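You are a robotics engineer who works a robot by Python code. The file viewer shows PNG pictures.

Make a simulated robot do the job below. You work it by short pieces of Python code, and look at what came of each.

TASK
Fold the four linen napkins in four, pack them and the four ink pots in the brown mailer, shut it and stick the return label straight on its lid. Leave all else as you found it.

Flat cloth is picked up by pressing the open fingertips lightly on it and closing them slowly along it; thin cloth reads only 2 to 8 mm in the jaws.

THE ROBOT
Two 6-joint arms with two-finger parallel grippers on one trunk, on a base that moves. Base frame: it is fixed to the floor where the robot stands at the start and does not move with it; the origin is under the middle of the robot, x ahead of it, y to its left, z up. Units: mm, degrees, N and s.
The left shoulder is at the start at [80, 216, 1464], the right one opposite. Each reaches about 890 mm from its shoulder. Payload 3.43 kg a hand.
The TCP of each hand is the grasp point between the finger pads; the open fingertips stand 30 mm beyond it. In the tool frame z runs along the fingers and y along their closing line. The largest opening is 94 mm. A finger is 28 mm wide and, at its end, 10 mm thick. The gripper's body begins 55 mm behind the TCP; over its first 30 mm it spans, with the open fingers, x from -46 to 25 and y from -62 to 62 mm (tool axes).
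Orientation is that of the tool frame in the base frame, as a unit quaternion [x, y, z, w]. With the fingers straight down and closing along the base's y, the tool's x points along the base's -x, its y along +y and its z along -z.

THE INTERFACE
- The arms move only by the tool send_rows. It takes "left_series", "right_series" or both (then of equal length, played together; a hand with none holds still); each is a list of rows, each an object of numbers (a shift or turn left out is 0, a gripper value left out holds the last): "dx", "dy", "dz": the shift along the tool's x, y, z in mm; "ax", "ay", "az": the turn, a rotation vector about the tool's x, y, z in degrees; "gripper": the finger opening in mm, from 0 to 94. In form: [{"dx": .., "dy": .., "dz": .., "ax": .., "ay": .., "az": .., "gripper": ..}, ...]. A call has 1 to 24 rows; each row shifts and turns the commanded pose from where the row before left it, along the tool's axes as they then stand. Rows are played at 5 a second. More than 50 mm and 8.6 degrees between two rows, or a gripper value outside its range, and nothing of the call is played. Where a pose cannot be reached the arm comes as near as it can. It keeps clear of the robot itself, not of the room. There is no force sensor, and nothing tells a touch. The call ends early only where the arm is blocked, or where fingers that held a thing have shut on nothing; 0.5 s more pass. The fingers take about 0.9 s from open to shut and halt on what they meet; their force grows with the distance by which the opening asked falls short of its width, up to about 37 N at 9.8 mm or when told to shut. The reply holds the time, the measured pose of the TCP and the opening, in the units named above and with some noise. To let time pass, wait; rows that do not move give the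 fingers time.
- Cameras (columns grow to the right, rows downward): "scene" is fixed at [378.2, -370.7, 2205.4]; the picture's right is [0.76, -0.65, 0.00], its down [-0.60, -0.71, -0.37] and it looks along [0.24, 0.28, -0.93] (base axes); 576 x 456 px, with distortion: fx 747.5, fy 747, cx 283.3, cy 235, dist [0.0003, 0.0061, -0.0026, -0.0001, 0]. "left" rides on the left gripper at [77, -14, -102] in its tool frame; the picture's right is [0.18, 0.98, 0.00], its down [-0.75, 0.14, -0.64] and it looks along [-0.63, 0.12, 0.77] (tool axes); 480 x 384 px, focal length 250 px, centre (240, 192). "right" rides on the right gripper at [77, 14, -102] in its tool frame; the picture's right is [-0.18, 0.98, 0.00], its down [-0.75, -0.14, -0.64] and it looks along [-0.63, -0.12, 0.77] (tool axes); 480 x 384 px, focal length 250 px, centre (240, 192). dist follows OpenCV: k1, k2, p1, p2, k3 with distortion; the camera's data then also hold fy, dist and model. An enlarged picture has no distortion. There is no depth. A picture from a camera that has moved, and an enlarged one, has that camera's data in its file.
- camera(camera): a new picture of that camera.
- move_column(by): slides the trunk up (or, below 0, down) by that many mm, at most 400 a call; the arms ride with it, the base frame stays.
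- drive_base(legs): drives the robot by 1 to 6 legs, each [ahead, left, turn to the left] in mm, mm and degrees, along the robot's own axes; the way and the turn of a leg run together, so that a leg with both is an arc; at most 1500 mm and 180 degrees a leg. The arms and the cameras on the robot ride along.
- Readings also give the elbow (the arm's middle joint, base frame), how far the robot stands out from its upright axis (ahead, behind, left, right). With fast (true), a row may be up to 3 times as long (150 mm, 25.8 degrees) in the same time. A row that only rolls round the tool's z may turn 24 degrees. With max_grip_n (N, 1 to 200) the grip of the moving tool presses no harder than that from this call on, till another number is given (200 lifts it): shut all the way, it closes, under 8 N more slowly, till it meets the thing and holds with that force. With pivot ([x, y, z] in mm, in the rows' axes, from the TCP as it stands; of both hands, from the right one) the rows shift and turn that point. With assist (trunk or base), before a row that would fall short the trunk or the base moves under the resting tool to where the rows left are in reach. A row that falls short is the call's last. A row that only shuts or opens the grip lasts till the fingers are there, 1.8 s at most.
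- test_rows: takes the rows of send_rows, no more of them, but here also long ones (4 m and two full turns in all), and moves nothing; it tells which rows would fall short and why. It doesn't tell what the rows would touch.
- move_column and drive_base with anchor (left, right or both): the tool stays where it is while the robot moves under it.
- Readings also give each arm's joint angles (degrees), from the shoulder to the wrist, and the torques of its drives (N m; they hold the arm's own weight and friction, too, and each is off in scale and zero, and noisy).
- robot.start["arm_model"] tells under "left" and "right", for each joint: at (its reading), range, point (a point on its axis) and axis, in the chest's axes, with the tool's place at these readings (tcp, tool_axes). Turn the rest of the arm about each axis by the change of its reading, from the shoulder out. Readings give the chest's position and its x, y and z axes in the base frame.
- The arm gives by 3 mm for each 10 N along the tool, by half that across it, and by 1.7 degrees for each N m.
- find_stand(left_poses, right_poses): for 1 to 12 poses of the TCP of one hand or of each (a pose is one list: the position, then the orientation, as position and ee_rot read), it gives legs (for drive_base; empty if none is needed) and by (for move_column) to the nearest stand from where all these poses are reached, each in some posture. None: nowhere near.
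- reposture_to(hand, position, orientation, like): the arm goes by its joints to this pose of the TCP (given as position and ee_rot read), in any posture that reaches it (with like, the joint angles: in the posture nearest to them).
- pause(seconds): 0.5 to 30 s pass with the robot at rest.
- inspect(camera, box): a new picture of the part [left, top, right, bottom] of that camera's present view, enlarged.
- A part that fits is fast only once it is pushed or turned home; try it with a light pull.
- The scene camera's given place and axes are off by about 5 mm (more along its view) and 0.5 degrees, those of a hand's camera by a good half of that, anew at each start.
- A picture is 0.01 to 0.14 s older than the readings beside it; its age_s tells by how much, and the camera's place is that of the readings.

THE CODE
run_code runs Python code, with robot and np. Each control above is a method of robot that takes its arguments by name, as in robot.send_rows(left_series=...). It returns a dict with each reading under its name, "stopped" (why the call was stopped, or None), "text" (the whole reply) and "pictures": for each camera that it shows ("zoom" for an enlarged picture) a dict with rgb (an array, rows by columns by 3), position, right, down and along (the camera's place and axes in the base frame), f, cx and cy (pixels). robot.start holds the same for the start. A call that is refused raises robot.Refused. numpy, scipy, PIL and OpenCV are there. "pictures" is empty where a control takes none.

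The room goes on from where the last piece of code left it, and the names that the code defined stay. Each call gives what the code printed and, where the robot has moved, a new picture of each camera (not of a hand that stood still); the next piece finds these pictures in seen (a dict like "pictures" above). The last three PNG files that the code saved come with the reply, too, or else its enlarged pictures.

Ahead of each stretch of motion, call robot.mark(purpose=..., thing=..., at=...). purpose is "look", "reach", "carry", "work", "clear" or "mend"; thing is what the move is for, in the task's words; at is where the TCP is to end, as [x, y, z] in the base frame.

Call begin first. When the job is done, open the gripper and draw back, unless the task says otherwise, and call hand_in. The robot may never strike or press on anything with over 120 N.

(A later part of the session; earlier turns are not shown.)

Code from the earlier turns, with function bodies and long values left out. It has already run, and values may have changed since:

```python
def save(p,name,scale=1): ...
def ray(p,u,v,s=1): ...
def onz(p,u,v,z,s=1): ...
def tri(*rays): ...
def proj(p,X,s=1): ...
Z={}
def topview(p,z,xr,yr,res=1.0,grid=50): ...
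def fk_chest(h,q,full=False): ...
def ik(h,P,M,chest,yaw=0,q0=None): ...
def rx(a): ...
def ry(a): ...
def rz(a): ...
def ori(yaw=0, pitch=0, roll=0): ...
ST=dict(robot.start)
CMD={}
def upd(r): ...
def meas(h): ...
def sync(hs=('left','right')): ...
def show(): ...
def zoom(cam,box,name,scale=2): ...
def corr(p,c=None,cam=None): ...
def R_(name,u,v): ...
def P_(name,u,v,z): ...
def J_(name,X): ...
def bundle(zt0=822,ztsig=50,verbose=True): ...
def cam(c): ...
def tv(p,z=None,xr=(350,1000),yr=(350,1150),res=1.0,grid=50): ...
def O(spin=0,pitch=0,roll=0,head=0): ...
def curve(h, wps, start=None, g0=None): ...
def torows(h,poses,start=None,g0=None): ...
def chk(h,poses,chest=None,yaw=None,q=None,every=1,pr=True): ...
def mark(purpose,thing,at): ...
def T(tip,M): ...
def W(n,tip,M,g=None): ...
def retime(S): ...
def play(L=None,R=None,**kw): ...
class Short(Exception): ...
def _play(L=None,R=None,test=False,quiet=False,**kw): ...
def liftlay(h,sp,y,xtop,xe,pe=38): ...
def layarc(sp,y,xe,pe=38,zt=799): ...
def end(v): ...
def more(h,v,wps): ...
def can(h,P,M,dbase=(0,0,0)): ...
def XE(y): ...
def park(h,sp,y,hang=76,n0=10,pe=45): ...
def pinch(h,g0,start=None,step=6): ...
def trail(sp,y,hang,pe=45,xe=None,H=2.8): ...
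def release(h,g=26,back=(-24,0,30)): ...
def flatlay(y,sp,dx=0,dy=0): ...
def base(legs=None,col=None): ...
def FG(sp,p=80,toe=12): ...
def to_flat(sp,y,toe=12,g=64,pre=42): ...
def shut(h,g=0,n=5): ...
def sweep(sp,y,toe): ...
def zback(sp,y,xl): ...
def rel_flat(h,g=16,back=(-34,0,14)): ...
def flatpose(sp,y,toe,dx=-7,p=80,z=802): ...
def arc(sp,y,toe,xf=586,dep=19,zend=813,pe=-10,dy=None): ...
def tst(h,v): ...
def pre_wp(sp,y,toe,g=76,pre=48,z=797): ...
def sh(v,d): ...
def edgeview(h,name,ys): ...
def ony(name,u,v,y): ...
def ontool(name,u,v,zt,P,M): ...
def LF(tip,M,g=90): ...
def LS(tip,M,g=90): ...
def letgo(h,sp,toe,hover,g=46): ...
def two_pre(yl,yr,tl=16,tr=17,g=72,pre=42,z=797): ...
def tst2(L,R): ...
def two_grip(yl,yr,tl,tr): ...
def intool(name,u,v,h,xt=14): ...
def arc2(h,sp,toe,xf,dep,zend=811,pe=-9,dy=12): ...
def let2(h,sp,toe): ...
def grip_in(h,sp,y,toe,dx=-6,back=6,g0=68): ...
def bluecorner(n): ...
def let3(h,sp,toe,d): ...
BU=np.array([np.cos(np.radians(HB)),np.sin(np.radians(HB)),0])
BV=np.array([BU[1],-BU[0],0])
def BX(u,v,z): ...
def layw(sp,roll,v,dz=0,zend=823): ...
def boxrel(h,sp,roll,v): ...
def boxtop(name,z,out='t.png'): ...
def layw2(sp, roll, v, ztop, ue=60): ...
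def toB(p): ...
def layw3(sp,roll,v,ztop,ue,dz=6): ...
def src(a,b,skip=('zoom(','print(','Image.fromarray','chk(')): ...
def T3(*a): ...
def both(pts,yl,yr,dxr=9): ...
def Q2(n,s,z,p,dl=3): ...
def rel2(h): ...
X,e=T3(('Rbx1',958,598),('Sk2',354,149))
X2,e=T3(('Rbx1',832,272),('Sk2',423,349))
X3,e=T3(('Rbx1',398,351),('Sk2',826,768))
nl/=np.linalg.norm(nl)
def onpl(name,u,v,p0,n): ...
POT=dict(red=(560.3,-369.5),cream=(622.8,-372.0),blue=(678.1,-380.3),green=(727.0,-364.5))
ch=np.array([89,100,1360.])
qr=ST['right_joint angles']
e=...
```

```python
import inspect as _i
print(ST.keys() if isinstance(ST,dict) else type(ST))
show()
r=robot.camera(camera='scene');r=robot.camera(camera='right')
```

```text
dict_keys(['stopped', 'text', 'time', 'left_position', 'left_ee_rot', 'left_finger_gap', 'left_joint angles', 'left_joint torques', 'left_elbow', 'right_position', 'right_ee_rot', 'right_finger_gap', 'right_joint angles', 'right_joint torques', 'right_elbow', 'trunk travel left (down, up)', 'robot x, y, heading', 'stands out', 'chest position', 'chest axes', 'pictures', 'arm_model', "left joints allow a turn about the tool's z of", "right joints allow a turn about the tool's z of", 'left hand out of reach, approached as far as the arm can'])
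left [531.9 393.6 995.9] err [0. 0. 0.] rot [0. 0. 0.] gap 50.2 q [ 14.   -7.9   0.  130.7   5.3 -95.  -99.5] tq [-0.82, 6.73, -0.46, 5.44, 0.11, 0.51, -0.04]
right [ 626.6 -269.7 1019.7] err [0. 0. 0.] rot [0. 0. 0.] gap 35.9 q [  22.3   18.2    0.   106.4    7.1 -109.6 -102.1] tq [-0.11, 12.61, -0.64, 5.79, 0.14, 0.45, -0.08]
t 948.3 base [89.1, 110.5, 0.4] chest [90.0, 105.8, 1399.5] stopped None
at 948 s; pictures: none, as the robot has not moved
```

```python
z=zoom('scene',[0,0,576,456],'Sall'); z=zoom('right',[0,0,480,384],'Rp0')
from PIL import Image
def proj(z,P):
    d=np.array(P,float)-np.array(z['position']); 
    return np.array([z['cx']+z['f']*(d@np.array(z['right']))/(d@np.array(z['along'])), z['cy']+z['f']*(d@np.array(z['down']))/(d@np.array(z['along']))])
print(POT)
for k,p in POT.items(): print(k,J_('Rp0',[p[0],p[1],846]) if True else None)
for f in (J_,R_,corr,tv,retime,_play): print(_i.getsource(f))
```

```text
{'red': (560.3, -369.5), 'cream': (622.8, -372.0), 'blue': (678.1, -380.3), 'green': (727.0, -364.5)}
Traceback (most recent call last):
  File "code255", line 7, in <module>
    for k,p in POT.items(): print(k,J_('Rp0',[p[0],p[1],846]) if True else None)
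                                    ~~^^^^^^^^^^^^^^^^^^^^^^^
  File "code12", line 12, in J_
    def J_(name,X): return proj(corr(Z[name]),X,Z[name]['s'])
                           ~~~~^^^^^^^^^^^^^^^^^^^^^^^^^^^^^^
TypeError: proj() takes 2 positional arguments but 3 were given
at 948 s; pictures: Sall.png, Rp0.png
```

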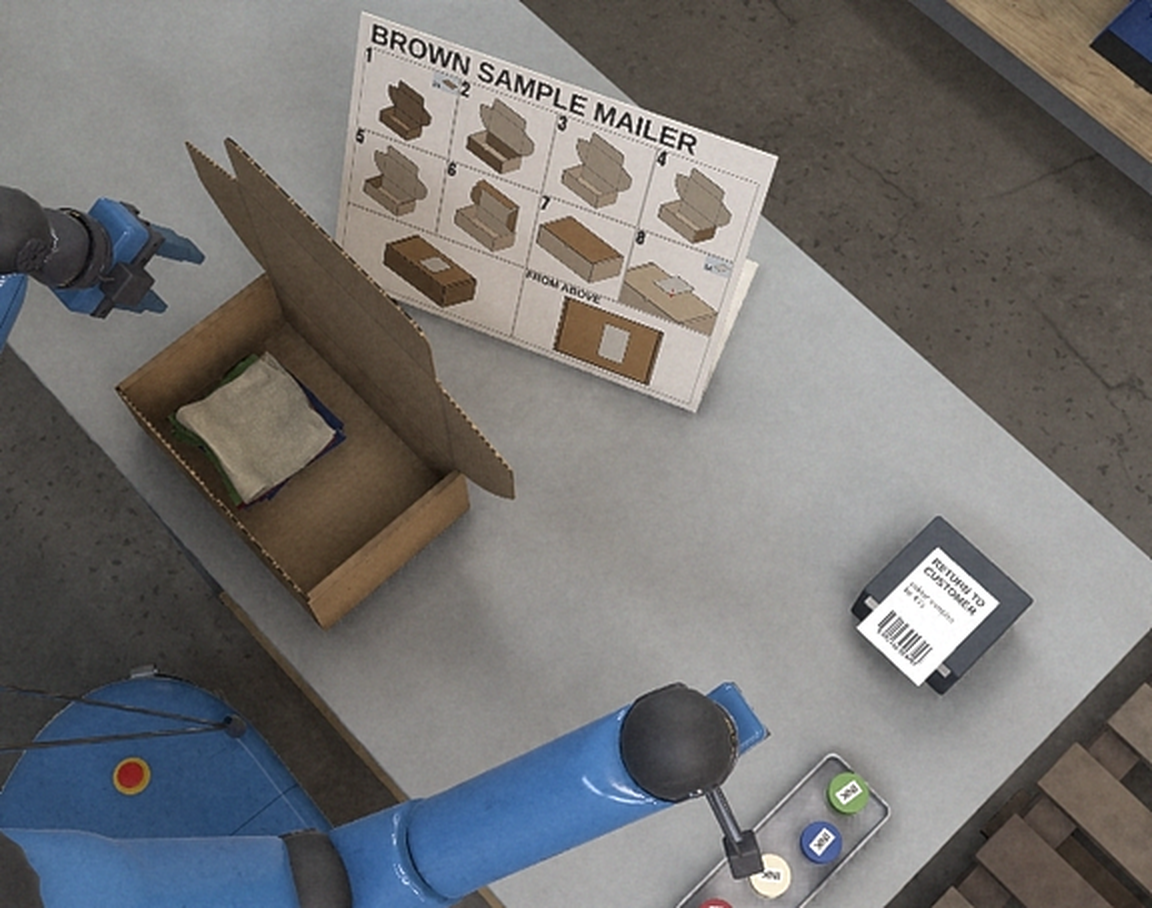

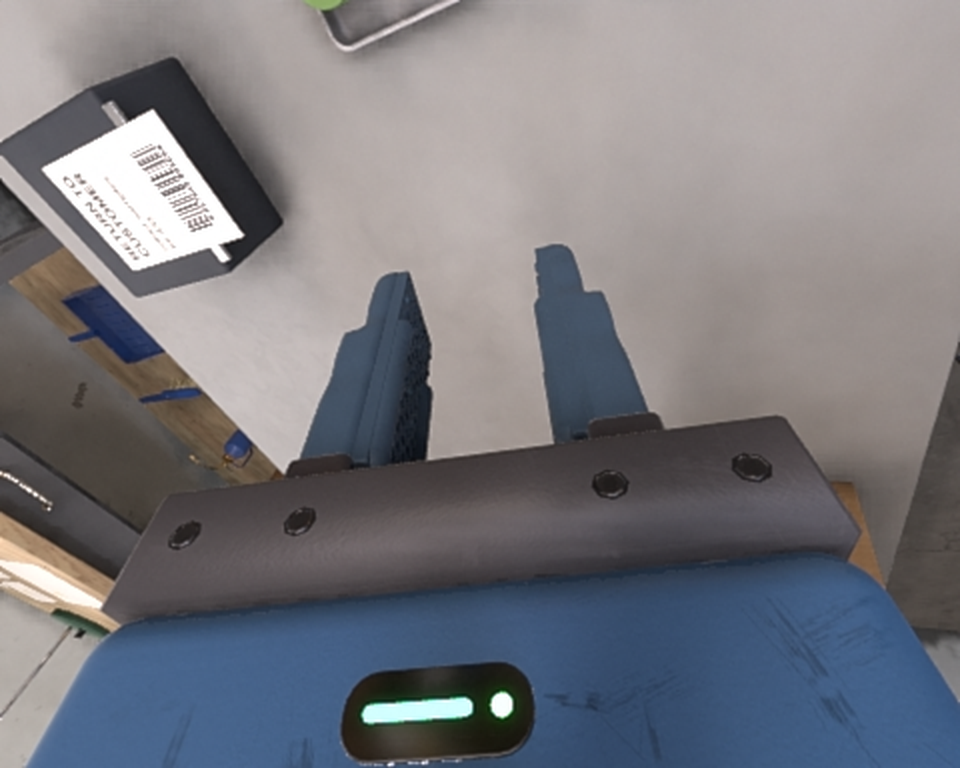

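```python
import linecache
L=linecache.getlines('code4')
j=[k for k,l in enumerate(L) if l.startswith('def proj')][0]
k=j+1
while L[k].startswith(' '): k+=1
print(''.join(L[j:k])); exec(''.join(L[j:k]))
for k,p in POT.items(): print(k,J_('Sall',[p[0],p[1],846]))
z=zoom('scene',[160,0,400,215],'Scard'); z=zoom('scene',[330,360,450,456],'Spot')
```

```text
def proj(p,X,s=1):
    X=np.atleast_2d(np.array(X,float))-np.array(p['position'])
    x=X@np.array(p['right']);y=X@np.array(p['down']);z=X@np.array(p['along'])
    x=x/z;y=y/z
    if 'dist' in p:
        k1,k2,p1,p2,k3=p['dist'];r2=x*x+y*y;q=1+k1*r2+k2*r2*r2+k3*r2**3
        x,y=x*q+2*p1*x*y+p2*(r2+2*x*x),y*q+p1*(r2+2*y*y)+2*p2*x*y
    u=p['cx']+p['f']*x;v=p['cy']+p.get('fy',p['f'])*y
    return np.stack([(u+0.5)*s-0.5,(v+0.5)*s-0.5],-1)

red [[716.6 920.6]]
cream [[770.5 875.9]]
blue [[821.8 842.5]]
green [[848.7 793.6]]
at 948 s; pictures: Scard.png, Spot.png
```

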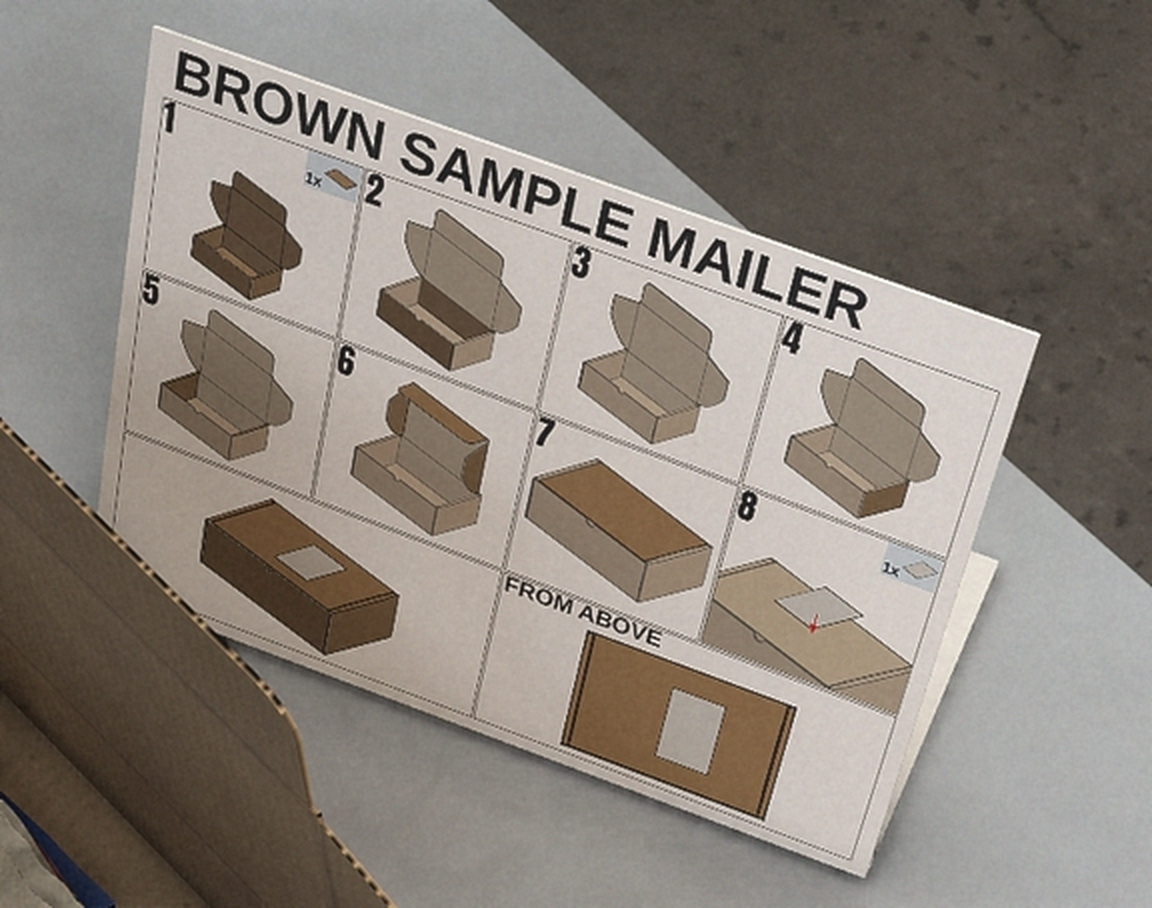

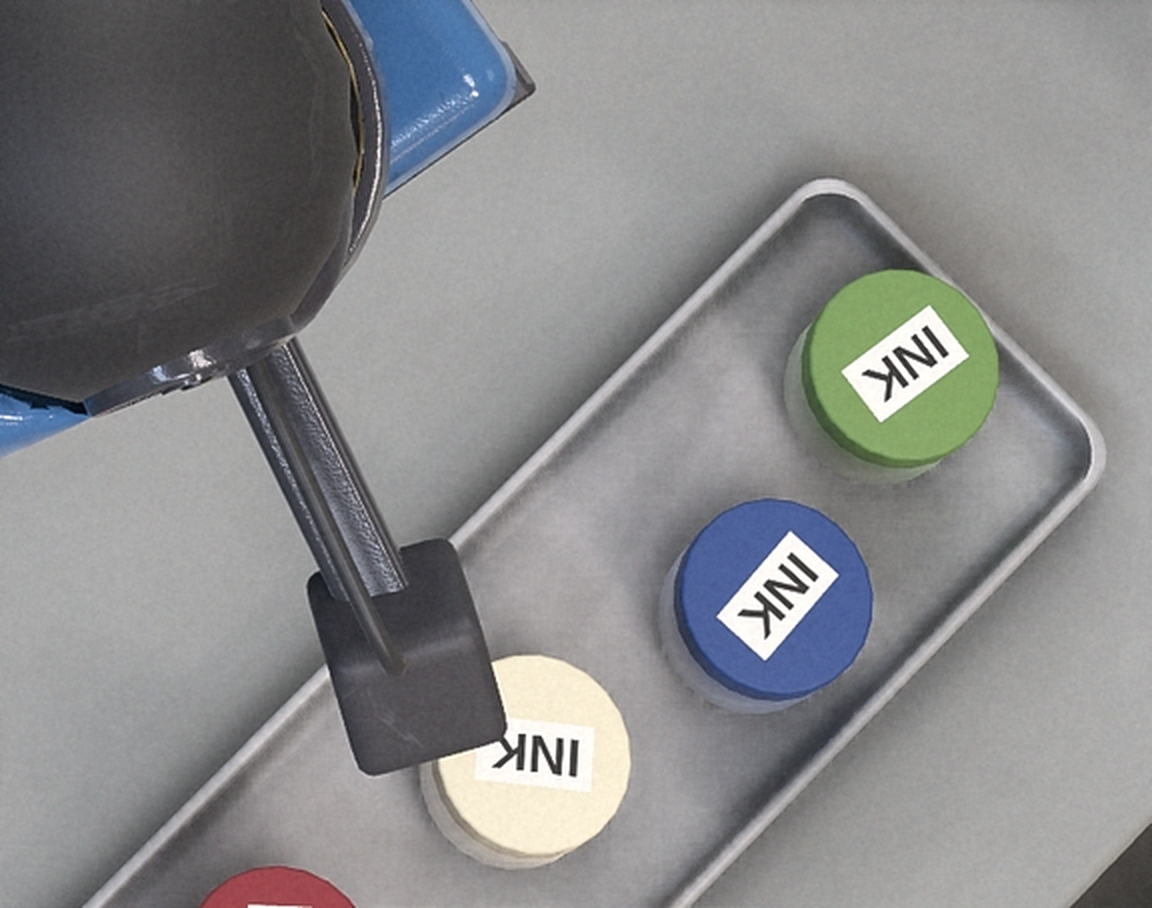

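```python
MP=O(0,11,0,0)
p=POT['red']
tip=np.array([p[0],p[1],828.])
pre=tip-MP[:,2]*62
mark('reach','red ink pot',T(tip,MP))
v=curve('right',[W(11,pre,MP,62)])
chk('right',v)
play(None,v)
z=zoom('right',[0,0,480,384],'Rp1')
for k,p in POT.items(): print(k,J_('Rp1',[p[0],p[1],846]))
```

```text
right ik err max 0.0 at 0 min [  23.9   11.7   97.1    6.4 -108.8  -96.2] max [  38.5   17.1  106.2    6.9 -100.   -36.4] end [  38.5   11.7   97.1    6.9 -100.   -36.4]
left [531.8 393.9 995.8] err [-0.1  0.3 -0.1] rot [0. 0. 0.] gap 50.2 q [ 14.   -7.9   0.  130.7   5.3 -95.  -99.5] tq [-0.64, 7.03, -0.72, 5.69, 0.11, 0.5, -0.05]
right [ 541.9 -370.2  919.3] err [-0.8 -0.7  1. ] rot [ 0.1 -0.   0.2] gap 62.9 q [  38.2   11.8    0.    97.2    6.8 -100.1  -36.2] tq [-0.1, 11.76, -0.75, 6.21, 0.15, 0.24, -0.07]
t 952.0 base [89.1, 110.4, 0.4] chest [89.8, 106.4, 1399.5] stopped None
red [[483.7 248.8]]
cream [[502.  357.9]]
blue [[502.2 424.7]]
green [[538.5 464.1]]
at 952 s; pictures: scene, right, Rp1.png
```

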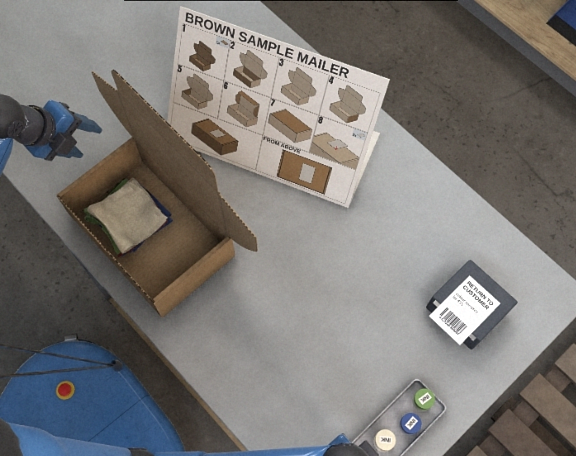

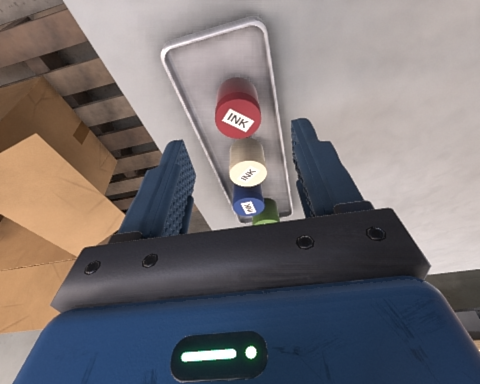

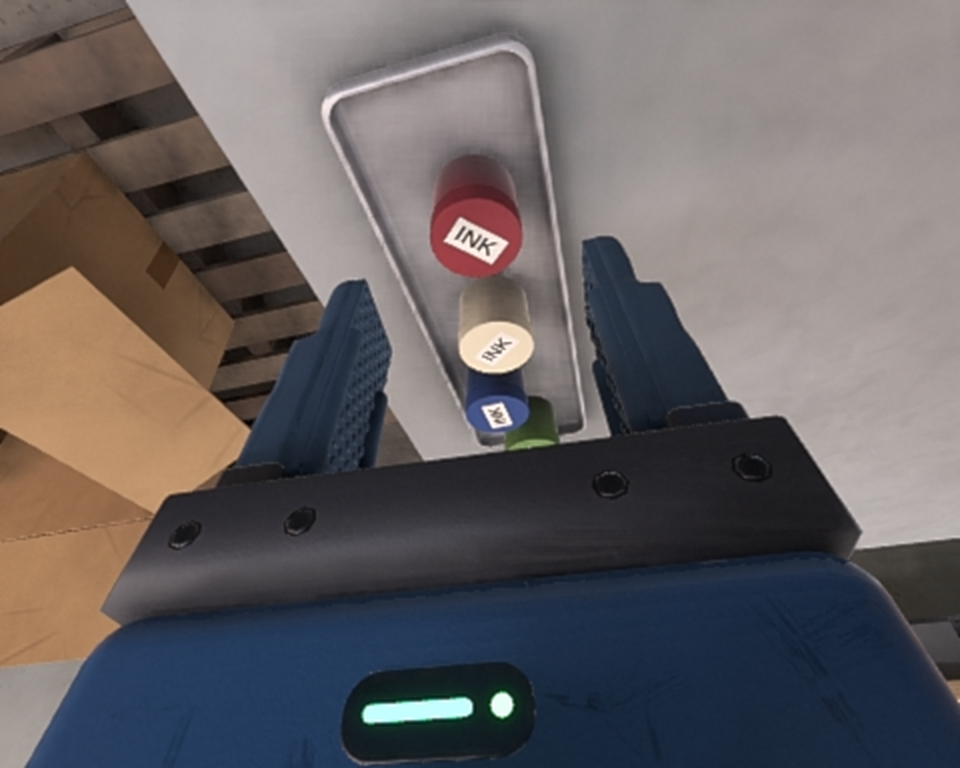

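```python
print('cream',T3(('Rp1',496,347),('Spot',531,755)))
print('blue',T3(('Rp1',497,414),('Spot',776,596)))
for zt in (846,843,840):
    print(zt,'red',P_('Rp1',476.5,238,zt).round(1),'dia',np.linalg.norm(P_('Rp1',431,243,zt)-P_('Rp1',521.5,232,zt)).round(1),'cream',P_('Rp1',496,347,zt).round(1),'blue',P_('Rp1',497,414,zt).round(1))
    print('   scene cream',P_('Spot',531,755,zt).round(1),'blue',P_('Spot',776,596,zt).round(1),'green',P_('Spot',901,365,zt).round(1))
z=zoom('right',[190,50,290,230],'Rp1z')
```

```text
cream (array([ 623.7, -373.2,  837.7]), array([1.3, 1.3]))
blue (array([ 679.9, -381.7,  837. ]), array([1.3, 1.3]))
846 red [ 555.  -371.2  846. ] dia 33.9 cream [ 614.8 -373.6  846. ] blue [ 667.3 -381.6  846. ]
   scene cream [ 622.4 -371.9  846. ] blue [ 678.1 -380.3  846. ] green [ 726.6 -364.3  846. ]
843 red [ 557.1 -371.5  843. ] dia 34.6 cream [ 617.9 -373.9  843. ] blue [ 671.4 -382.   843. ]
   scene cream [ 622.9 -371.9  843. ] blue [ 678.8 -380.3  843. ] green [ 727.4 -364.3  843. ]
840 red [ 559.1 -371.8  840. ] dia 35.2 cream [ 621.1 -374.2  840. ] blue [ 675.5 -382.5  840. ]
   scene cream [ 623.5 -371.9  840. ] blue [ 679.4 -380.4  840. ] green [ 728.2 -364.2  840. ]
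at 952 s; pictures: Rp1z.png
```

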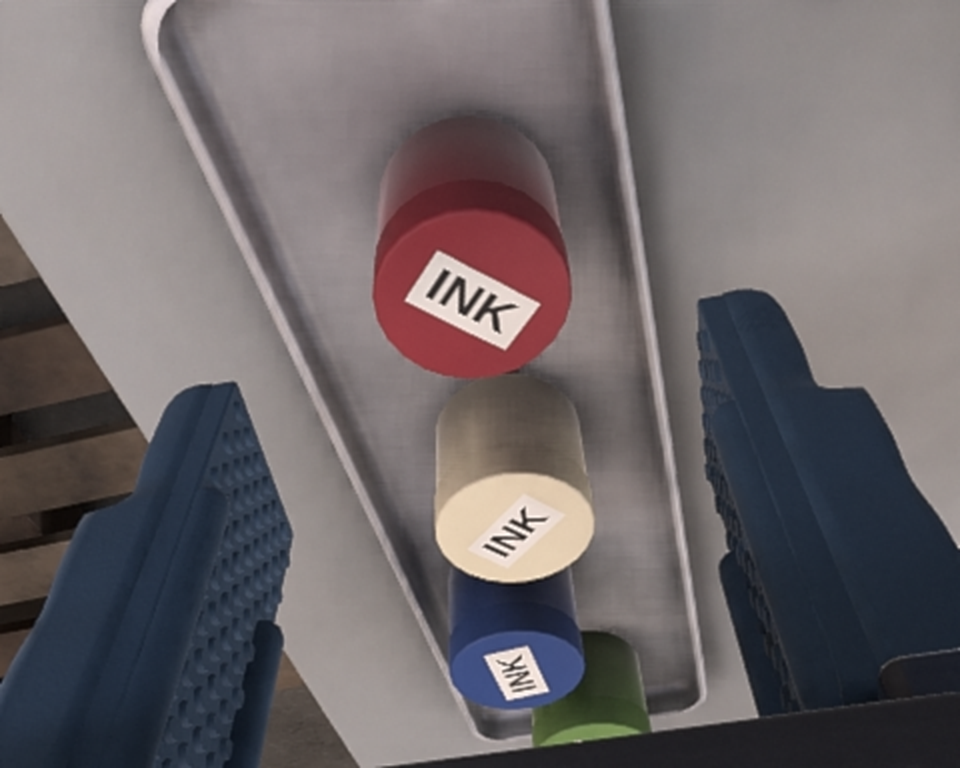

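```python
POT={'red':(560.8,-371.7),'cream':(623.7,-373.5),'blue':(679.9,-381.7),'green':(728.6,-365.5)}
for uv in ((345,437),(265,503),(245,505),(333,432)): print(uv,toB(P_('Sall',*uv,815)).round(0),toB(P_('Sall',*uv,845)).round(0))
SPOT={'red':(110,238),'cream':(110,186),'blue':(58,238),'green':(58,186)}
MB=O(0,11,0,48)
def potpick(k):
    p=POT[k];tip=np.array([p[0],p[1],824.5])
    v=curve('right',[W(5,tip,MP,56)])
    return v
def potcarry(k,down=True):
    p=POT[k];tip=np.array([p[0],p[1],824.5]);s=SPOT[k]
    d=BX(s[0],s[1],825.5);a=d.copy();a[2]=940
    mid=(tip+a)/2;mid[2]=938
    up=tip+np.array([-2,4,45])
    m2=tip+(a-tip)*0.25;m2[2]=915
    m3=tip+(a-tip)*0.72;m3[2]=944
    wp=[W(3,up,MP),W(4,m2,O(0,11,0,10)),W(6,m3,O(0,11,0,38)),W(5,a,MB)]
    if down: wp+=[W(4,d+[0,0,22],MB),W(3,d,MB)]
    return wp
v=potpick('red');chk('right',v)
v2=more('right',v,potcarry('red'));Q,E=chk('right',v2);print(Q[:,5].round(0))
for p,m,g in v2[5:]: print(toB(p+30*m[:,2]).round(0),end=' ')
```

```text
(345, 437) [142. 148. 815.] [137. 161. 845.]
(265, 503) [ 37. 149. 815.] [ 34. 162. 845.]
(245, 505) [ 21. 137. 815.] [ 19. 150. 845.]
(333, 432) [136. 136. 815.] [131. 149. 845.]
right ik err max 0.0 at 3 min [ 37.7  11.7  84.5   6.6 -97.6 -37.1] max [ 38.4  12.4  94.7   6.8 -88.1 -36.5] end [ 37.7  12.4  84.5   6.6 -88.1 -37.1]
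right ik err max 0.0 at 21 min [ -29.6    3.4   84.5    3.4 -111.1  -37.1] max [ 38.4  13.6 116.8   6.9 -87.4 -15.7] end [-29.6  10.1  87.7   3.4 -87.4 -17.9]
[ -98.  -95.  -93.  -91.  -88.  -91.  -94.  -96.  -99. -102. -104. -106. -108. -109. -110. -111. -111. -111. -110. -109. -108. -108. -107. -105. -100.  -95.
  -91.  -89.  -88.  -87.]
[ 79. 743. 841.] [ 79. 741. 856.] [ 78. 739. 870.] [ 80. 725. 883.] [ 82. 694. 895.] [ 85. 655. 906.] [ 88. 617. 915.] [ 90. 580. 922.] [ 93. 540. 929.] [ 95. 497. 935.] [ 98. 455. 940.] [100. 415. 943.] [102. 380. 944.] [104. 344. 944.] [106. 306. 943.] [108. 272. 943.] [110. 248. 941.] [110. 238. 940.] [110. 238. 927.] [110. 238. 898.] [110. 238. 868.] [110. 238. 848.] [110. 238. 837.] [110. 238. 829.] [110. 238. 826.]
at 952 s; pictures: none, as the robot has not moved
```

```python
play(None,potpick('red'),quiet=True)
r=play(None,shut('right',0,1),max_grip_n=15,quiet=True)
print('gap',r['right_finger_gap'])
if 30<r['right_finger_gap']<39:
    s=SPOT['red'];mark('carry','red ink pot',T(BX(s[0],s[1],825.5),MB))
    play(None,curve('right',potcarry('red',False)))
    z=zoom('right',[0,0,480,384],'Rp2')
else: show()
```

```text
gap 35.5
left [531.8 394.  995.8] err [-0.1  0.4 -0.1] rot [0. 0. 0.] gap 50.2 q [ 14.   -7.9   0.  130.7   5.3 -95.  -99.5] tq [-0.62, 7.09, -0.66, 5.18, 0.28, 0.55, -0.01]
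right [561.8 129.4 970.6] err [ 0.7 -0.7  1.2] rot [ 0.2  0.1 -0. ] gap 35.5 q [ -29.7   13.9    0.   103.9    3.4 -107.4  -16.8] tq [0.3, 11.6, -0.73, 6.32, 0.17, 0.37, -0.1]
t 959.6 base [89.1, 110.4, 0.4] chest [89.8, 106.5, 1399.5] stopped None
at 960 s; pictures: scene, right, Rp2.png
```

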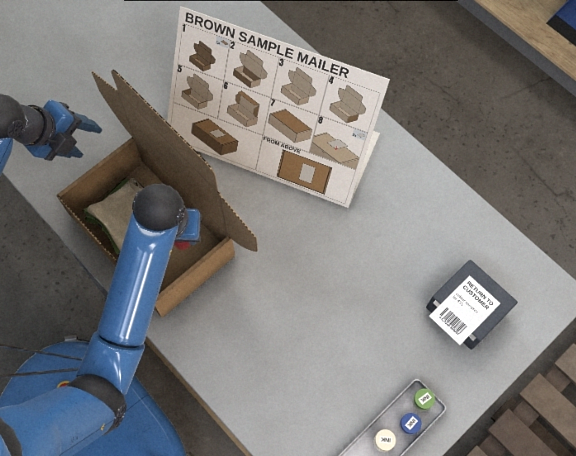

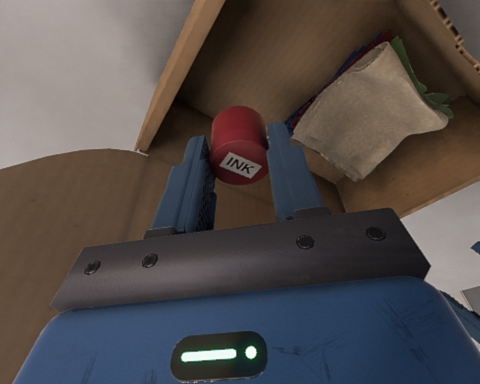

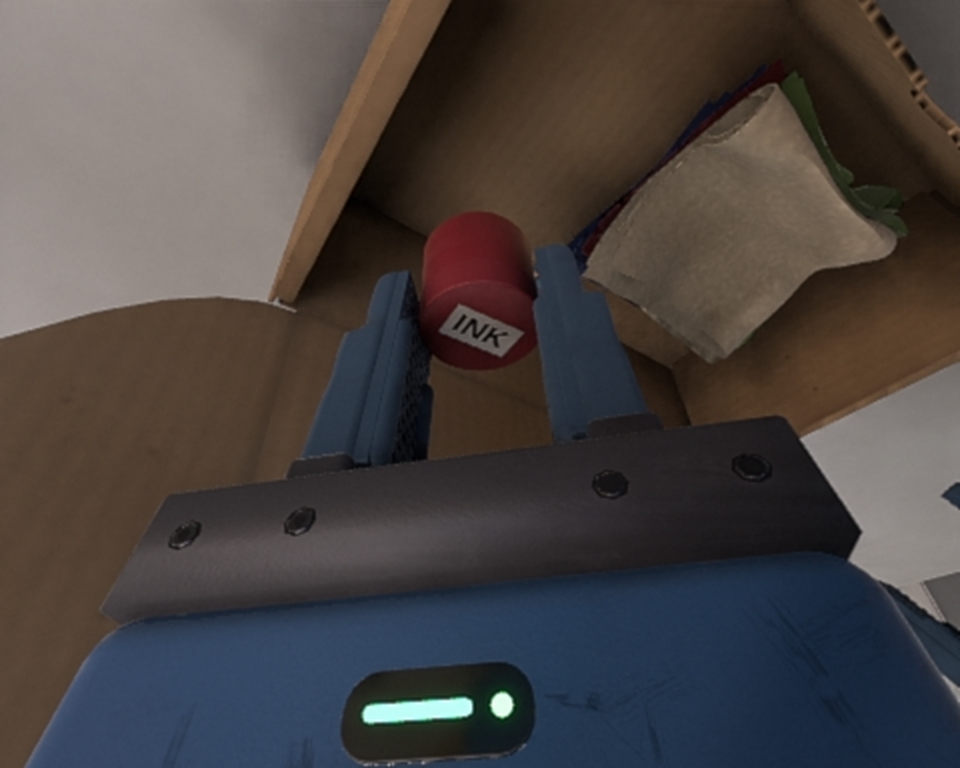

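```python
def potdown(k):
    s=SPOT[k];d=BX(s[0],s[1],825.3)
    return [W(4,d+[0,0,20],MB),W(3,d,MB)]
def potnext(k,k2):
    s=SPOT[k];d=BX(s[0],s[1],825.3);p=POT[k2];tip=np.array([p[0],p[1],824.5]);pre=tip-MP[:,2]*45
    a=d.copy();a[2]=905
    m1=a+(pre-a)*0.17;m1[2]=928
    m2=a+(pre-a)*0.75;m2[2]=905
    return [W(2,d+[0,0,20],MB,46),W(3,a,MB,46),W(4,m1,O(0,11,0,42),50),W(7,m2,O(0,11,0,10),58),W(5,pre,MP,58)]
r=play(None,curve('right',potdown('red')))
mark('clear','red ink pot',T(BX(*SPOT['red'],905),MB))
r=play(None,[(CMD['right'][0],CMD['right'][1],46.)]*2,quiet=True);print(r['right_finger_gap'])
v=curve('right',potnext('red','cream'));Q,E=chk('right',v)
for p,m,g in v: print(toB(p+30*m[:,2]).round(0),end=' ')
z=zoom('right',[0,0,480,384],'Rp3')
```

```text
left [531.8 394.  995.7] err [-0.1  0.4 -0.2] rot [0. 0. 0.] gap 50.2 q [ 14.   -7.9   0.  130.7   5.3 -95.  -99.5] tq [-0.77, 7.55, -0.12, 5.59, 0.17, 0.45, -0.03]
right [561.9 129.3 856.1] err [ 0.8 -0.8  1.4] rot [ 0.1 -0.2 -0. ] gap 35.5 q [-29.7  10.2   0.   87.9   3.4 -87.4 -18. ] tq [0.19, 10.57, -0.61, 6.11, 0.04, 0.37, -0.09]
t 961.2 base [89.1, 110.4, 0.4] chest [89.8, 106.6, 1399.5] stopped None
45.6
right ik err max 0.0 at 1 min [ -29.5    6.    81.1    3.4 -107.1  -32.9] max [ 34.   20.3 110.8   6.1 -88.8 -16.4] end [ 34.   20.3  81.1   6.1 -92.2 -32.9]
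[110. 238. 834.] [110. 238. 845.] [110. 238. 864.] [110. 238. 888.] [110. 238. 905.] [110. 246. 914.] [112. 268. 921.] [113. 296. 926.] [114. 325. 928.] [116. 358. 927.] [118. 399. 925.] [120. 445. 922.] [122. 494. 919.] [125. 541. 914.] [127. 584. 910.] [128. 620. 905.] [130. 651. 900.] [131. 679. 893.] [132. 704. 886.] [134. 728. 877.] [134. 748. 869.]
at 962 s; pictures: scene, right, Rp3.png
```

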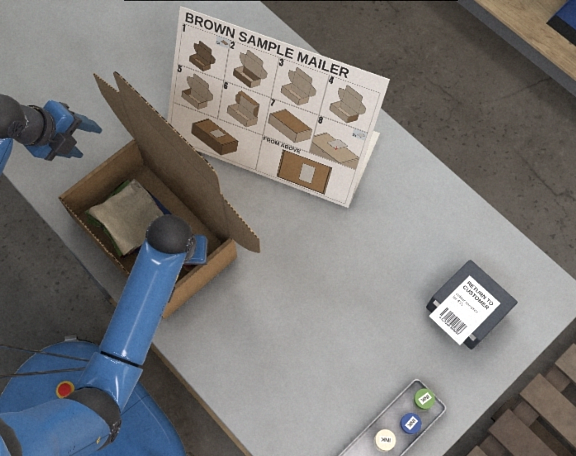

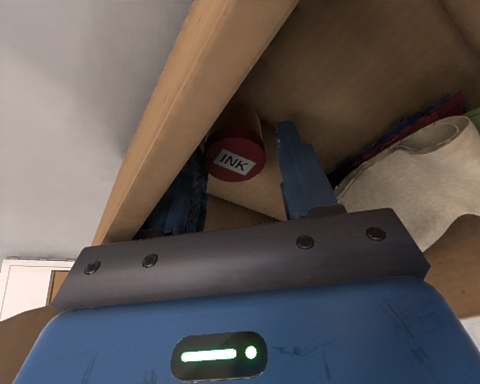

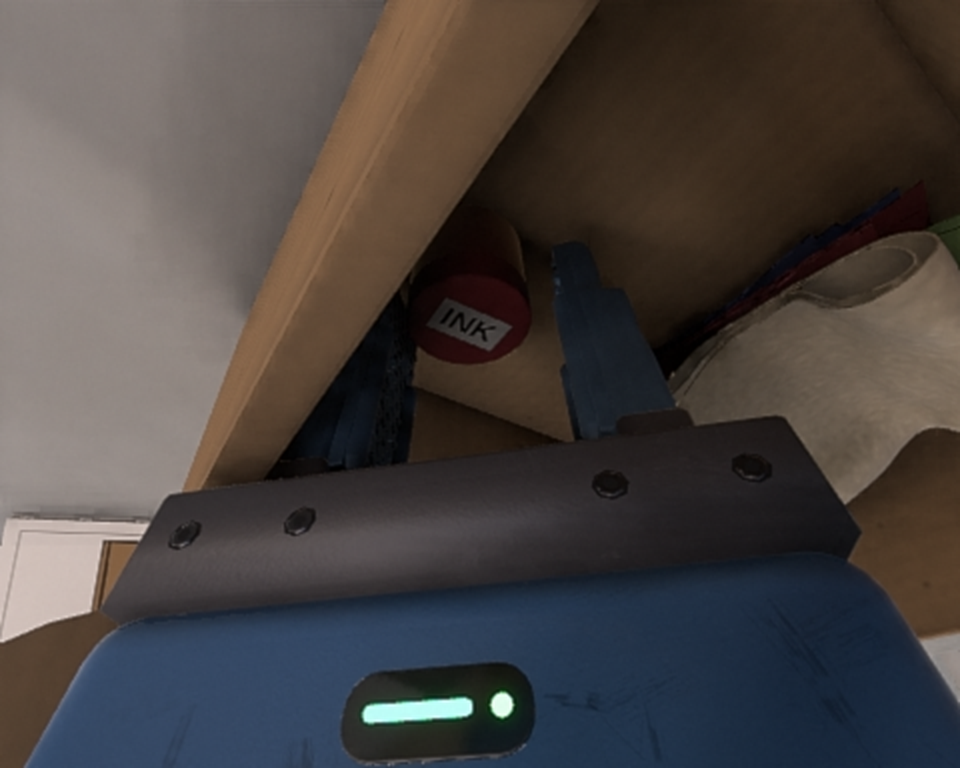

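```python
z=zoom('scene',[0,0,576,456],'Sall2')
import cv2
a=cv2.cvtColor(Z['Sall']['rgb'],cv2.COLOR_RGB2GRAY).astype(np.float32);b=cv2.cvtColor(Z['Sall2']['rgb'],cv2.COLOR_RGB2GRAY).astype(np.float32)
print(a.shape)
def track(n1,n2,pts,r=9,S=14):
    a=cv2.cvtColor(Z[n1]['rgb'],cv2.COLOR_RGB2GRAY).astype(np.float32);b=cv2.cvtColor(Z[n2]['rgb'],cv2.COLOR_RGB2GRAY).astype(np.float32)
    a=cv2.resize(a,None,fx=2,fy=2,interpolation=cv2.INTER_CUBIC);b=cv2.resize(b,None,fx=2,fy=2,interpolation=cv2.INTER_CUBIC)
    out=[]
    for u,v,zz in pts:
        t=a[v-2*r:v+2*r+1,u-2*r:u+2*r+1];w=b[v-2*r-S:v+2*r+S+1,u-2*r-S:u+2*r+S+1]
        m=cv2.matchTemplate(w,t,cv2.TM_CCOEFF_NORMED);_,c,_,(x,y)=cv2.minMaxLoc(m)
        p=P_(n1,u,v,zz);q=P_(n2,u+x-S,v+y-S,zz);print((u,v),(x-S,y-S),round(c,2),p.round(1),(q-p).round(1));out.append((p,q))
    return out
o=track('Sall','Sall2',[(118,390,899),(514,495,1047),(190,144,1047),(466,505,800),(230,140,1162)])
```

```text
(454, 576)
(118, 390) (4, 4) 0.98 [440.5 370.6 899. ] [ 0.6 -6.1  0. ]
(514, 495) (5, 3) 0.98 [ 633.8   -6.8 1047. ] [ 1.5 -4.8  0. ]
(190, 144) (3, 3) 0.98 [ 624.   453.7 1047. ] [ 0.3 -4.5  0. ]
(466, 505) (5, 3) 0.95 [643.4  93.3 800. ] [ 1.9 -5.8  0. ]
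(230, 140) (4, 4) 0.98 [ 627.7  354.2 1162. ] [ 0.3 -5.4  0. ]
at 962 s; pictures: Sall2.png
```

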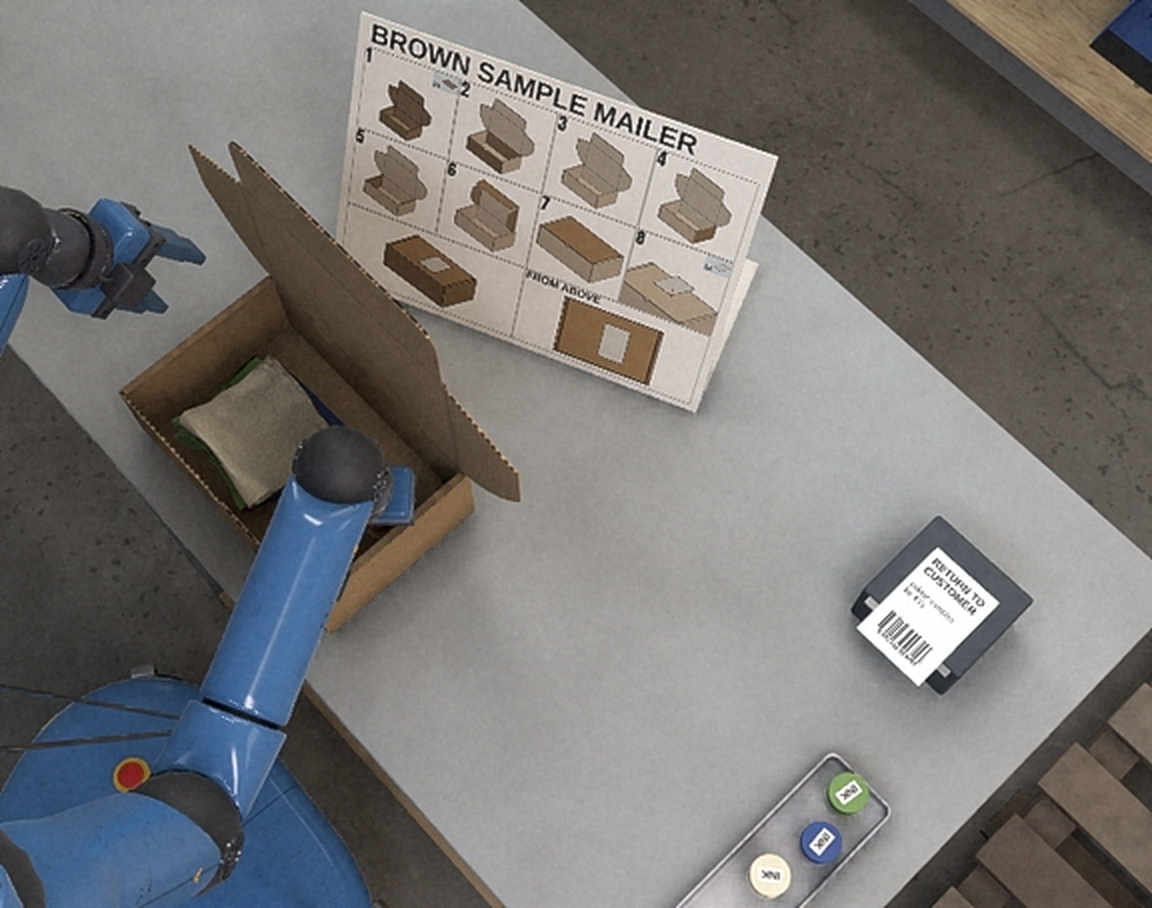

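```python
mark('reach','cream ink pot',T([*POT['cream'],824.5],MP))
v=curve('right',potnext('red','cream'))
v=more('right',v,[W(3,[*POT['cream'],824.5],MP,56)])
play(None,v)
```

```text
left [532.  393.7 995.8] err [ 0.1  0.1 -0.1] rot [0. 0. 0.] gap 50.2 q [ 14.   -7.9   0.  130.7   5.3 -95.  -99.5] tq [-0.58, 6.95, -0.26, 6.08, 0.2, 0.55, 0.0]
right [ 617.9 -374.8  855. ] err [-0.1 -1.3  1.1] rot [ 0.  -0.3  0.1] gap 57.6 q [ 33.2  21.5   0.   71.7   6.1 -83.7 -33.2] tq [-0.35, 13.8, -0.77, 6.59, 0.11, 0.26, -0.09]
t 968.3 base [89.1, 110.4, 0.4] chest [90.1, 106.1, 1399.5] stopped None
at 968 s; pictures: scene, right
```

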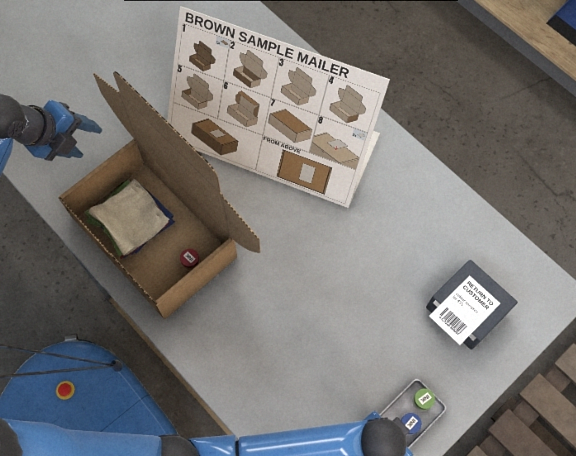

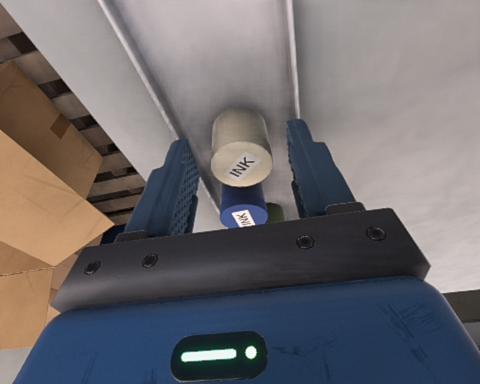

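```python
z=zoom('scene',[0,0,576,456],'Sall3')
o=track('Sall','Sall3',[(118,390,899),(514,495,1047),(190,144,1047),(466,505,800),(230,140,1162),(325,622,800),(310,600,899)])
B0=np.array([443.7,361.0,0])
def BX(u,v,z): return B0+u*BU+v*BV+np.array([0,0,z])
z=zoom('scene',[40,130,280,330],'Sbx3')
```

```text
(118, 390) (4, 4) 0.98 [440.5 370.6 899. ] [ 0.6 -6.1  0. ]
(514, 495) (6, 3) 0.98 [ 633.8   -6.8 1047. ] [ 2.1 -5.3  0. ]
(190, 144) (4, 4) 0.98 [ 624.   453.7 1047. ] [ 0.3 -6.   0. ]
(466, 505) (4, 2) 0.96 [643.4  93.3 800. ] [ 1.8 -4.3  0. ]
(230, 140) (4, 4) 0.98 [ 627.7  354.2 1162. ] [ 0.3 -5.4  0. ]
(325, 622) (5, 3) 0.93 [461.   86.4 800. ] [ 1.9 -5.6  0. ]
(310, 600) (5, 3) 0.95 [457.3  79.9 899. ] [ 1.8 -5.3  0. ]
at 968 s; pictures: Sall3.png, Sbx3.png
```

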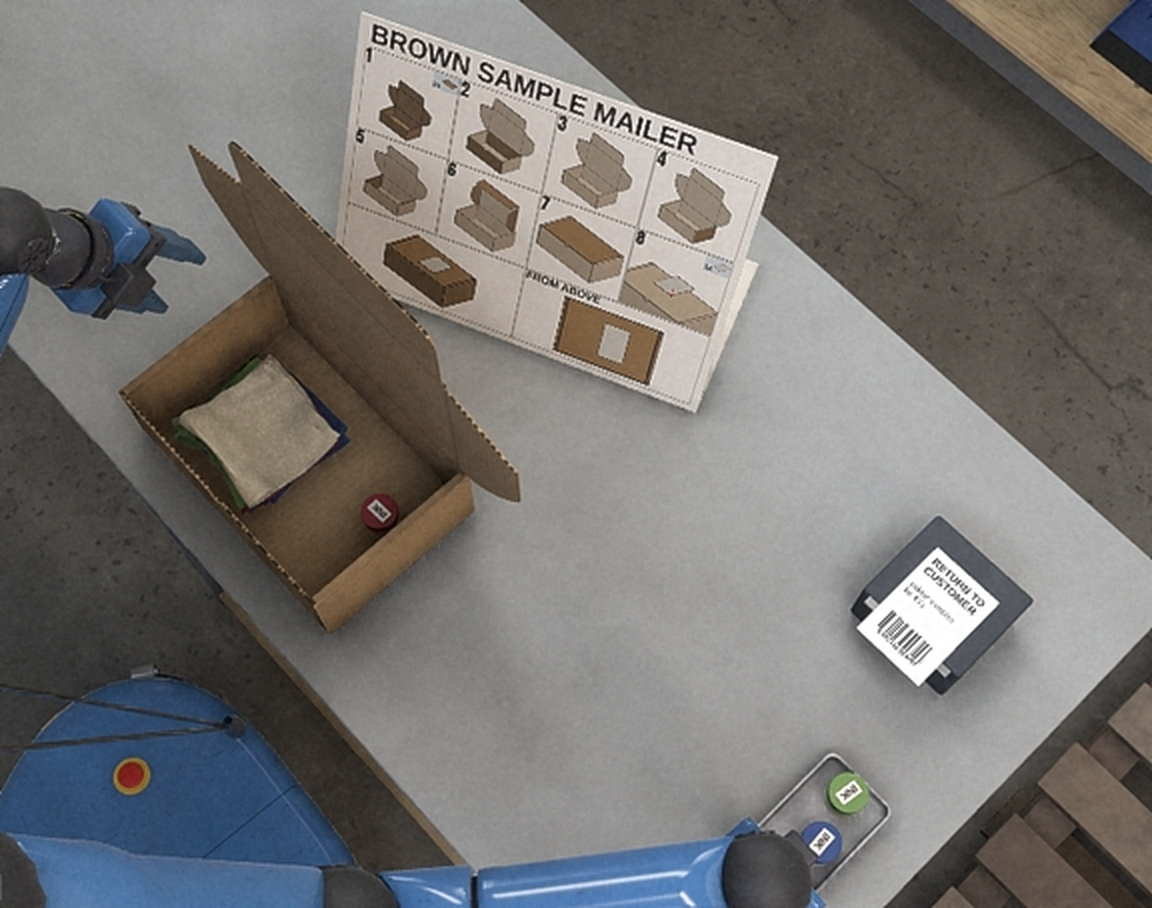

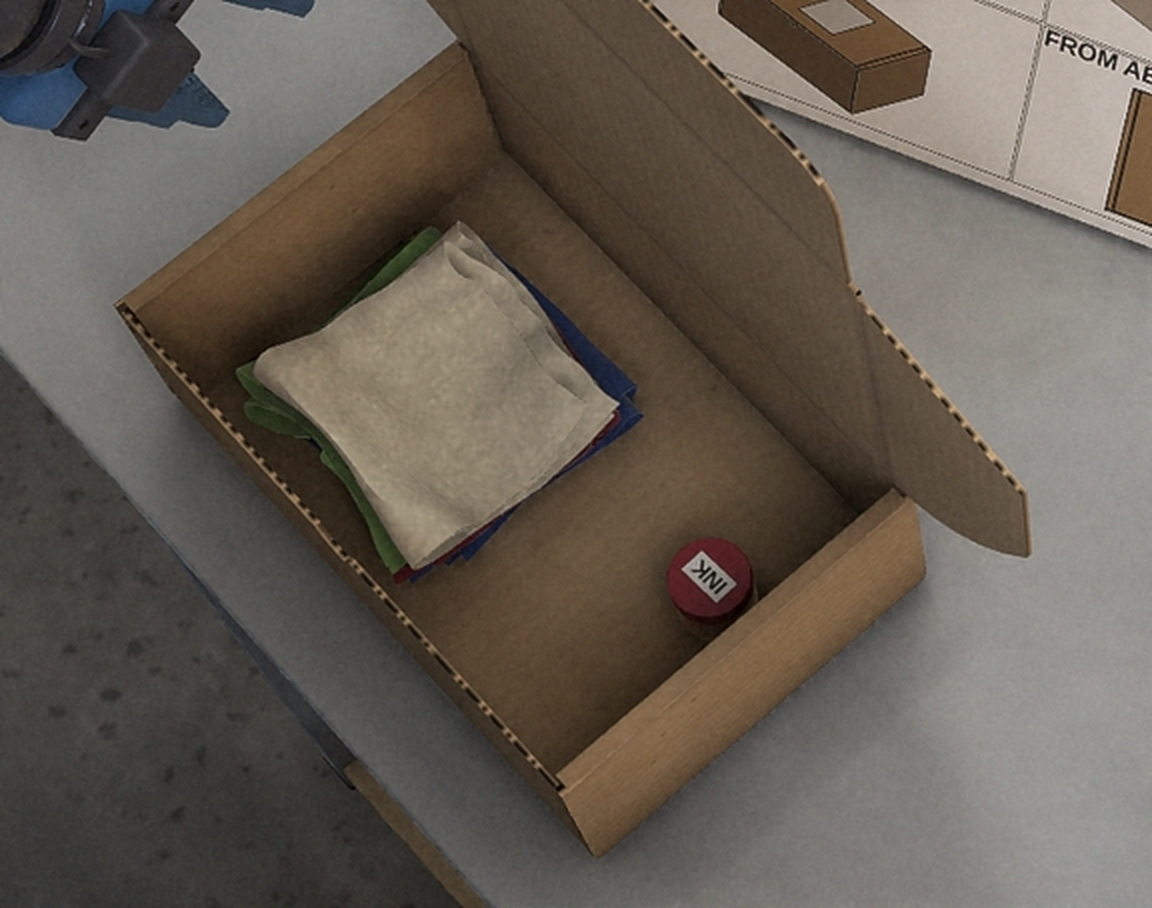

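```python
print(BU,BV)
HB=3.15;BU=np.array([np.cos(np.radians(HB)),np.sin(np.radians(HB)),0]);BV=np.array([np.sin(np.radians(HB)),-np.cos(np.radians(HB)),0])
print('red',toB(P_('Sbx3',709,577,838)),'napkin edge',[toB(P_('Sbx3',*a)) for a in ((642,414,806),(466,558,806),(402,582,822),(619,403,845),(412,568,845))])
SPOT={'red':(110,238),'cream':(112,183),'blue':(60,228),'green':(57,179)}
HD={'red':48,'cream':55,'blue':48,'green':60}
def potcarry(k):
    p=POT[k];tip=np.array([p[0],p[1],824.5]);s=SPOT[k];hd=HD[k];MBk=O(0,11,0,hd)
    d=BX(s[0],s[1],825.3);a=d.copy();a[2]=930
    up=tip+np.array([-3,4,45])
    m2=tip+(a-tip)*0.25;m2[2]=917
    m3=tip+(a-tip)*0.70;m3[2]=943
    m4=tip+(a-tip)*0.93;m4[2]=941
    return [W(3,up,MP),W(4,m2,O(0,11,0,hd*0.22)),W(6,m3,O(0,11,0,hd*0.72)),W(4,m4,O(0,11,0,hd*0.96)),W(2,a,MBk),W(4,d+[0,0,20],MBk),W(3,d,MBk)]
def potnext(k,k2):
    s=SPOT[k];d=BX(s[0],s[1],825.3);hd=HD[k];MBk=O(0,11,0,hd);p=POT[k2];tip=np.array([p[0],p[1],824.5]);pre=tip-MP[:,2]*45
    a=d.copy();a[2]=905
    m1=a+(pre-a)*0.17;m1[2]=928
    m2=a+(pre-a)*0.75;m2[2]=905
    return [W(2,d+[0,0,20],MBk,43),W(3,a,MBk,43),W(4,m1,O(0,11,0,hd*0.85),50),W(7,m2,O(0,11,0,hd*0.2),56),W(5,pre,MP,56),W(3,tip,MP,56)]
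def dopot(k):
    v=curve('right',potcarry(k));Q,E=chk('right',v)
    assert E.max()<1 and Q[:,5].min()>-114
    r=play(None,shut('right',0,1),max_grip_n=15,quiet=True);print('gap',r['right_finger_gap'])
    assert 30<r['right_finger_gap']<39
    s=SPOT[k];mark('carry',k+' ink pot',T(BX(s[0],s[1],825.3),O(0,11,0,HD[k])))
    r=play(None,curve('right',potcarry(k)),quiet=True);print('gap',r['right_finger_gap'])
    mark('clear',k+' ink pot',T(BX(s[0],s[1],905),O(0,11,0,HD[k])))
    r=play(None,[(CMD['right'][0],CMD['right'][1],43.)])
v=curve('right',potcarry('cream'));Q,E=chk('right',v)
for p,m,g in v: print(toB(p+30*m[:,2]).round(0),end=' ')
dopot('cream')
```

```text
[1.  0.1 0. ] [ 0.1 -1.   0. ]
red [110.5 237.1 838. ] napkin edge [array([144.3, 145.6, 806. ]), array([ 42.9, 145.4, 806. ]), array([ 13.8, 141.7, 822. ]), array([133.4, 150.9, 845. ]), array([ 19. , 149.3, 845. ])]
right ik err max 0.0 at 18 min [ -34.5    8.1   74.7    3.8 -109.8  -33.5] max [ 33.4  21.2 111.3   6.2 -85.7 -18.9] end [-34.5  15.   81.1   3.8 -85.7 -20.1]
[139. 743. 840.] [138. 741. 856.] [137. 739. 870.] [136. 723. 883.] [135. 688. 897.] [134. 645. 908.] [132. 603. 917.] [131. 564. 924.] [129. 521. 930.] [127. 476. 935.] [124. 432. 939.] [122. 390. 942.] [120. 351. 943.] [118. 315. 943.] [117. 280. 942.] [115. 249. 942.] [114. 222. 941.] [113. 197. 937.] [112. 183. 930.] [112. 183. 914.] [112. 183. 888.] [112. 183. 863.] [112. 183. 845.] [112. 183. 836.] [112. 183. 828.] [112. 183. 825.] right ik err max 0.0 at 18 min [ -34.5    8.1   74.7    3.8 -109.8  -33.5] max [ 33.4  21.2 111.3   6.2 -85.7 -18.9] end [-34.5  15.   81.1   3.8 -85.7 -20.1]
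gap 35.5
gap 35.5
left [531.8 394.  995.8] err [-0.1  0.4 -0.1] rot [0. 0. 0.] gap 50.2 q [ 14.   -7.9   0.  130.7   5.3 -95.  -99.5] tq [-0.99, 6.7, -0.19, 5.6, 0.24, 0.53, -0.01]
right [563.1 178.6 856.7] err [ 0.8 -1.1  2. ] rot [ 0.1 -0.1  0.1] gap 42.5 q [-34.5  15.    0.   81.4   3.7 -86.  -20.2] tq [-0.15, 12.52, -0.71, 6.38, 0.09, 0.31, -0.09]
t 977.0 base [89.1, 110.4, 0.4] chest [89.8, 106.6, 1399.5] stopped None
at 977 s; pictures: scene, right
```

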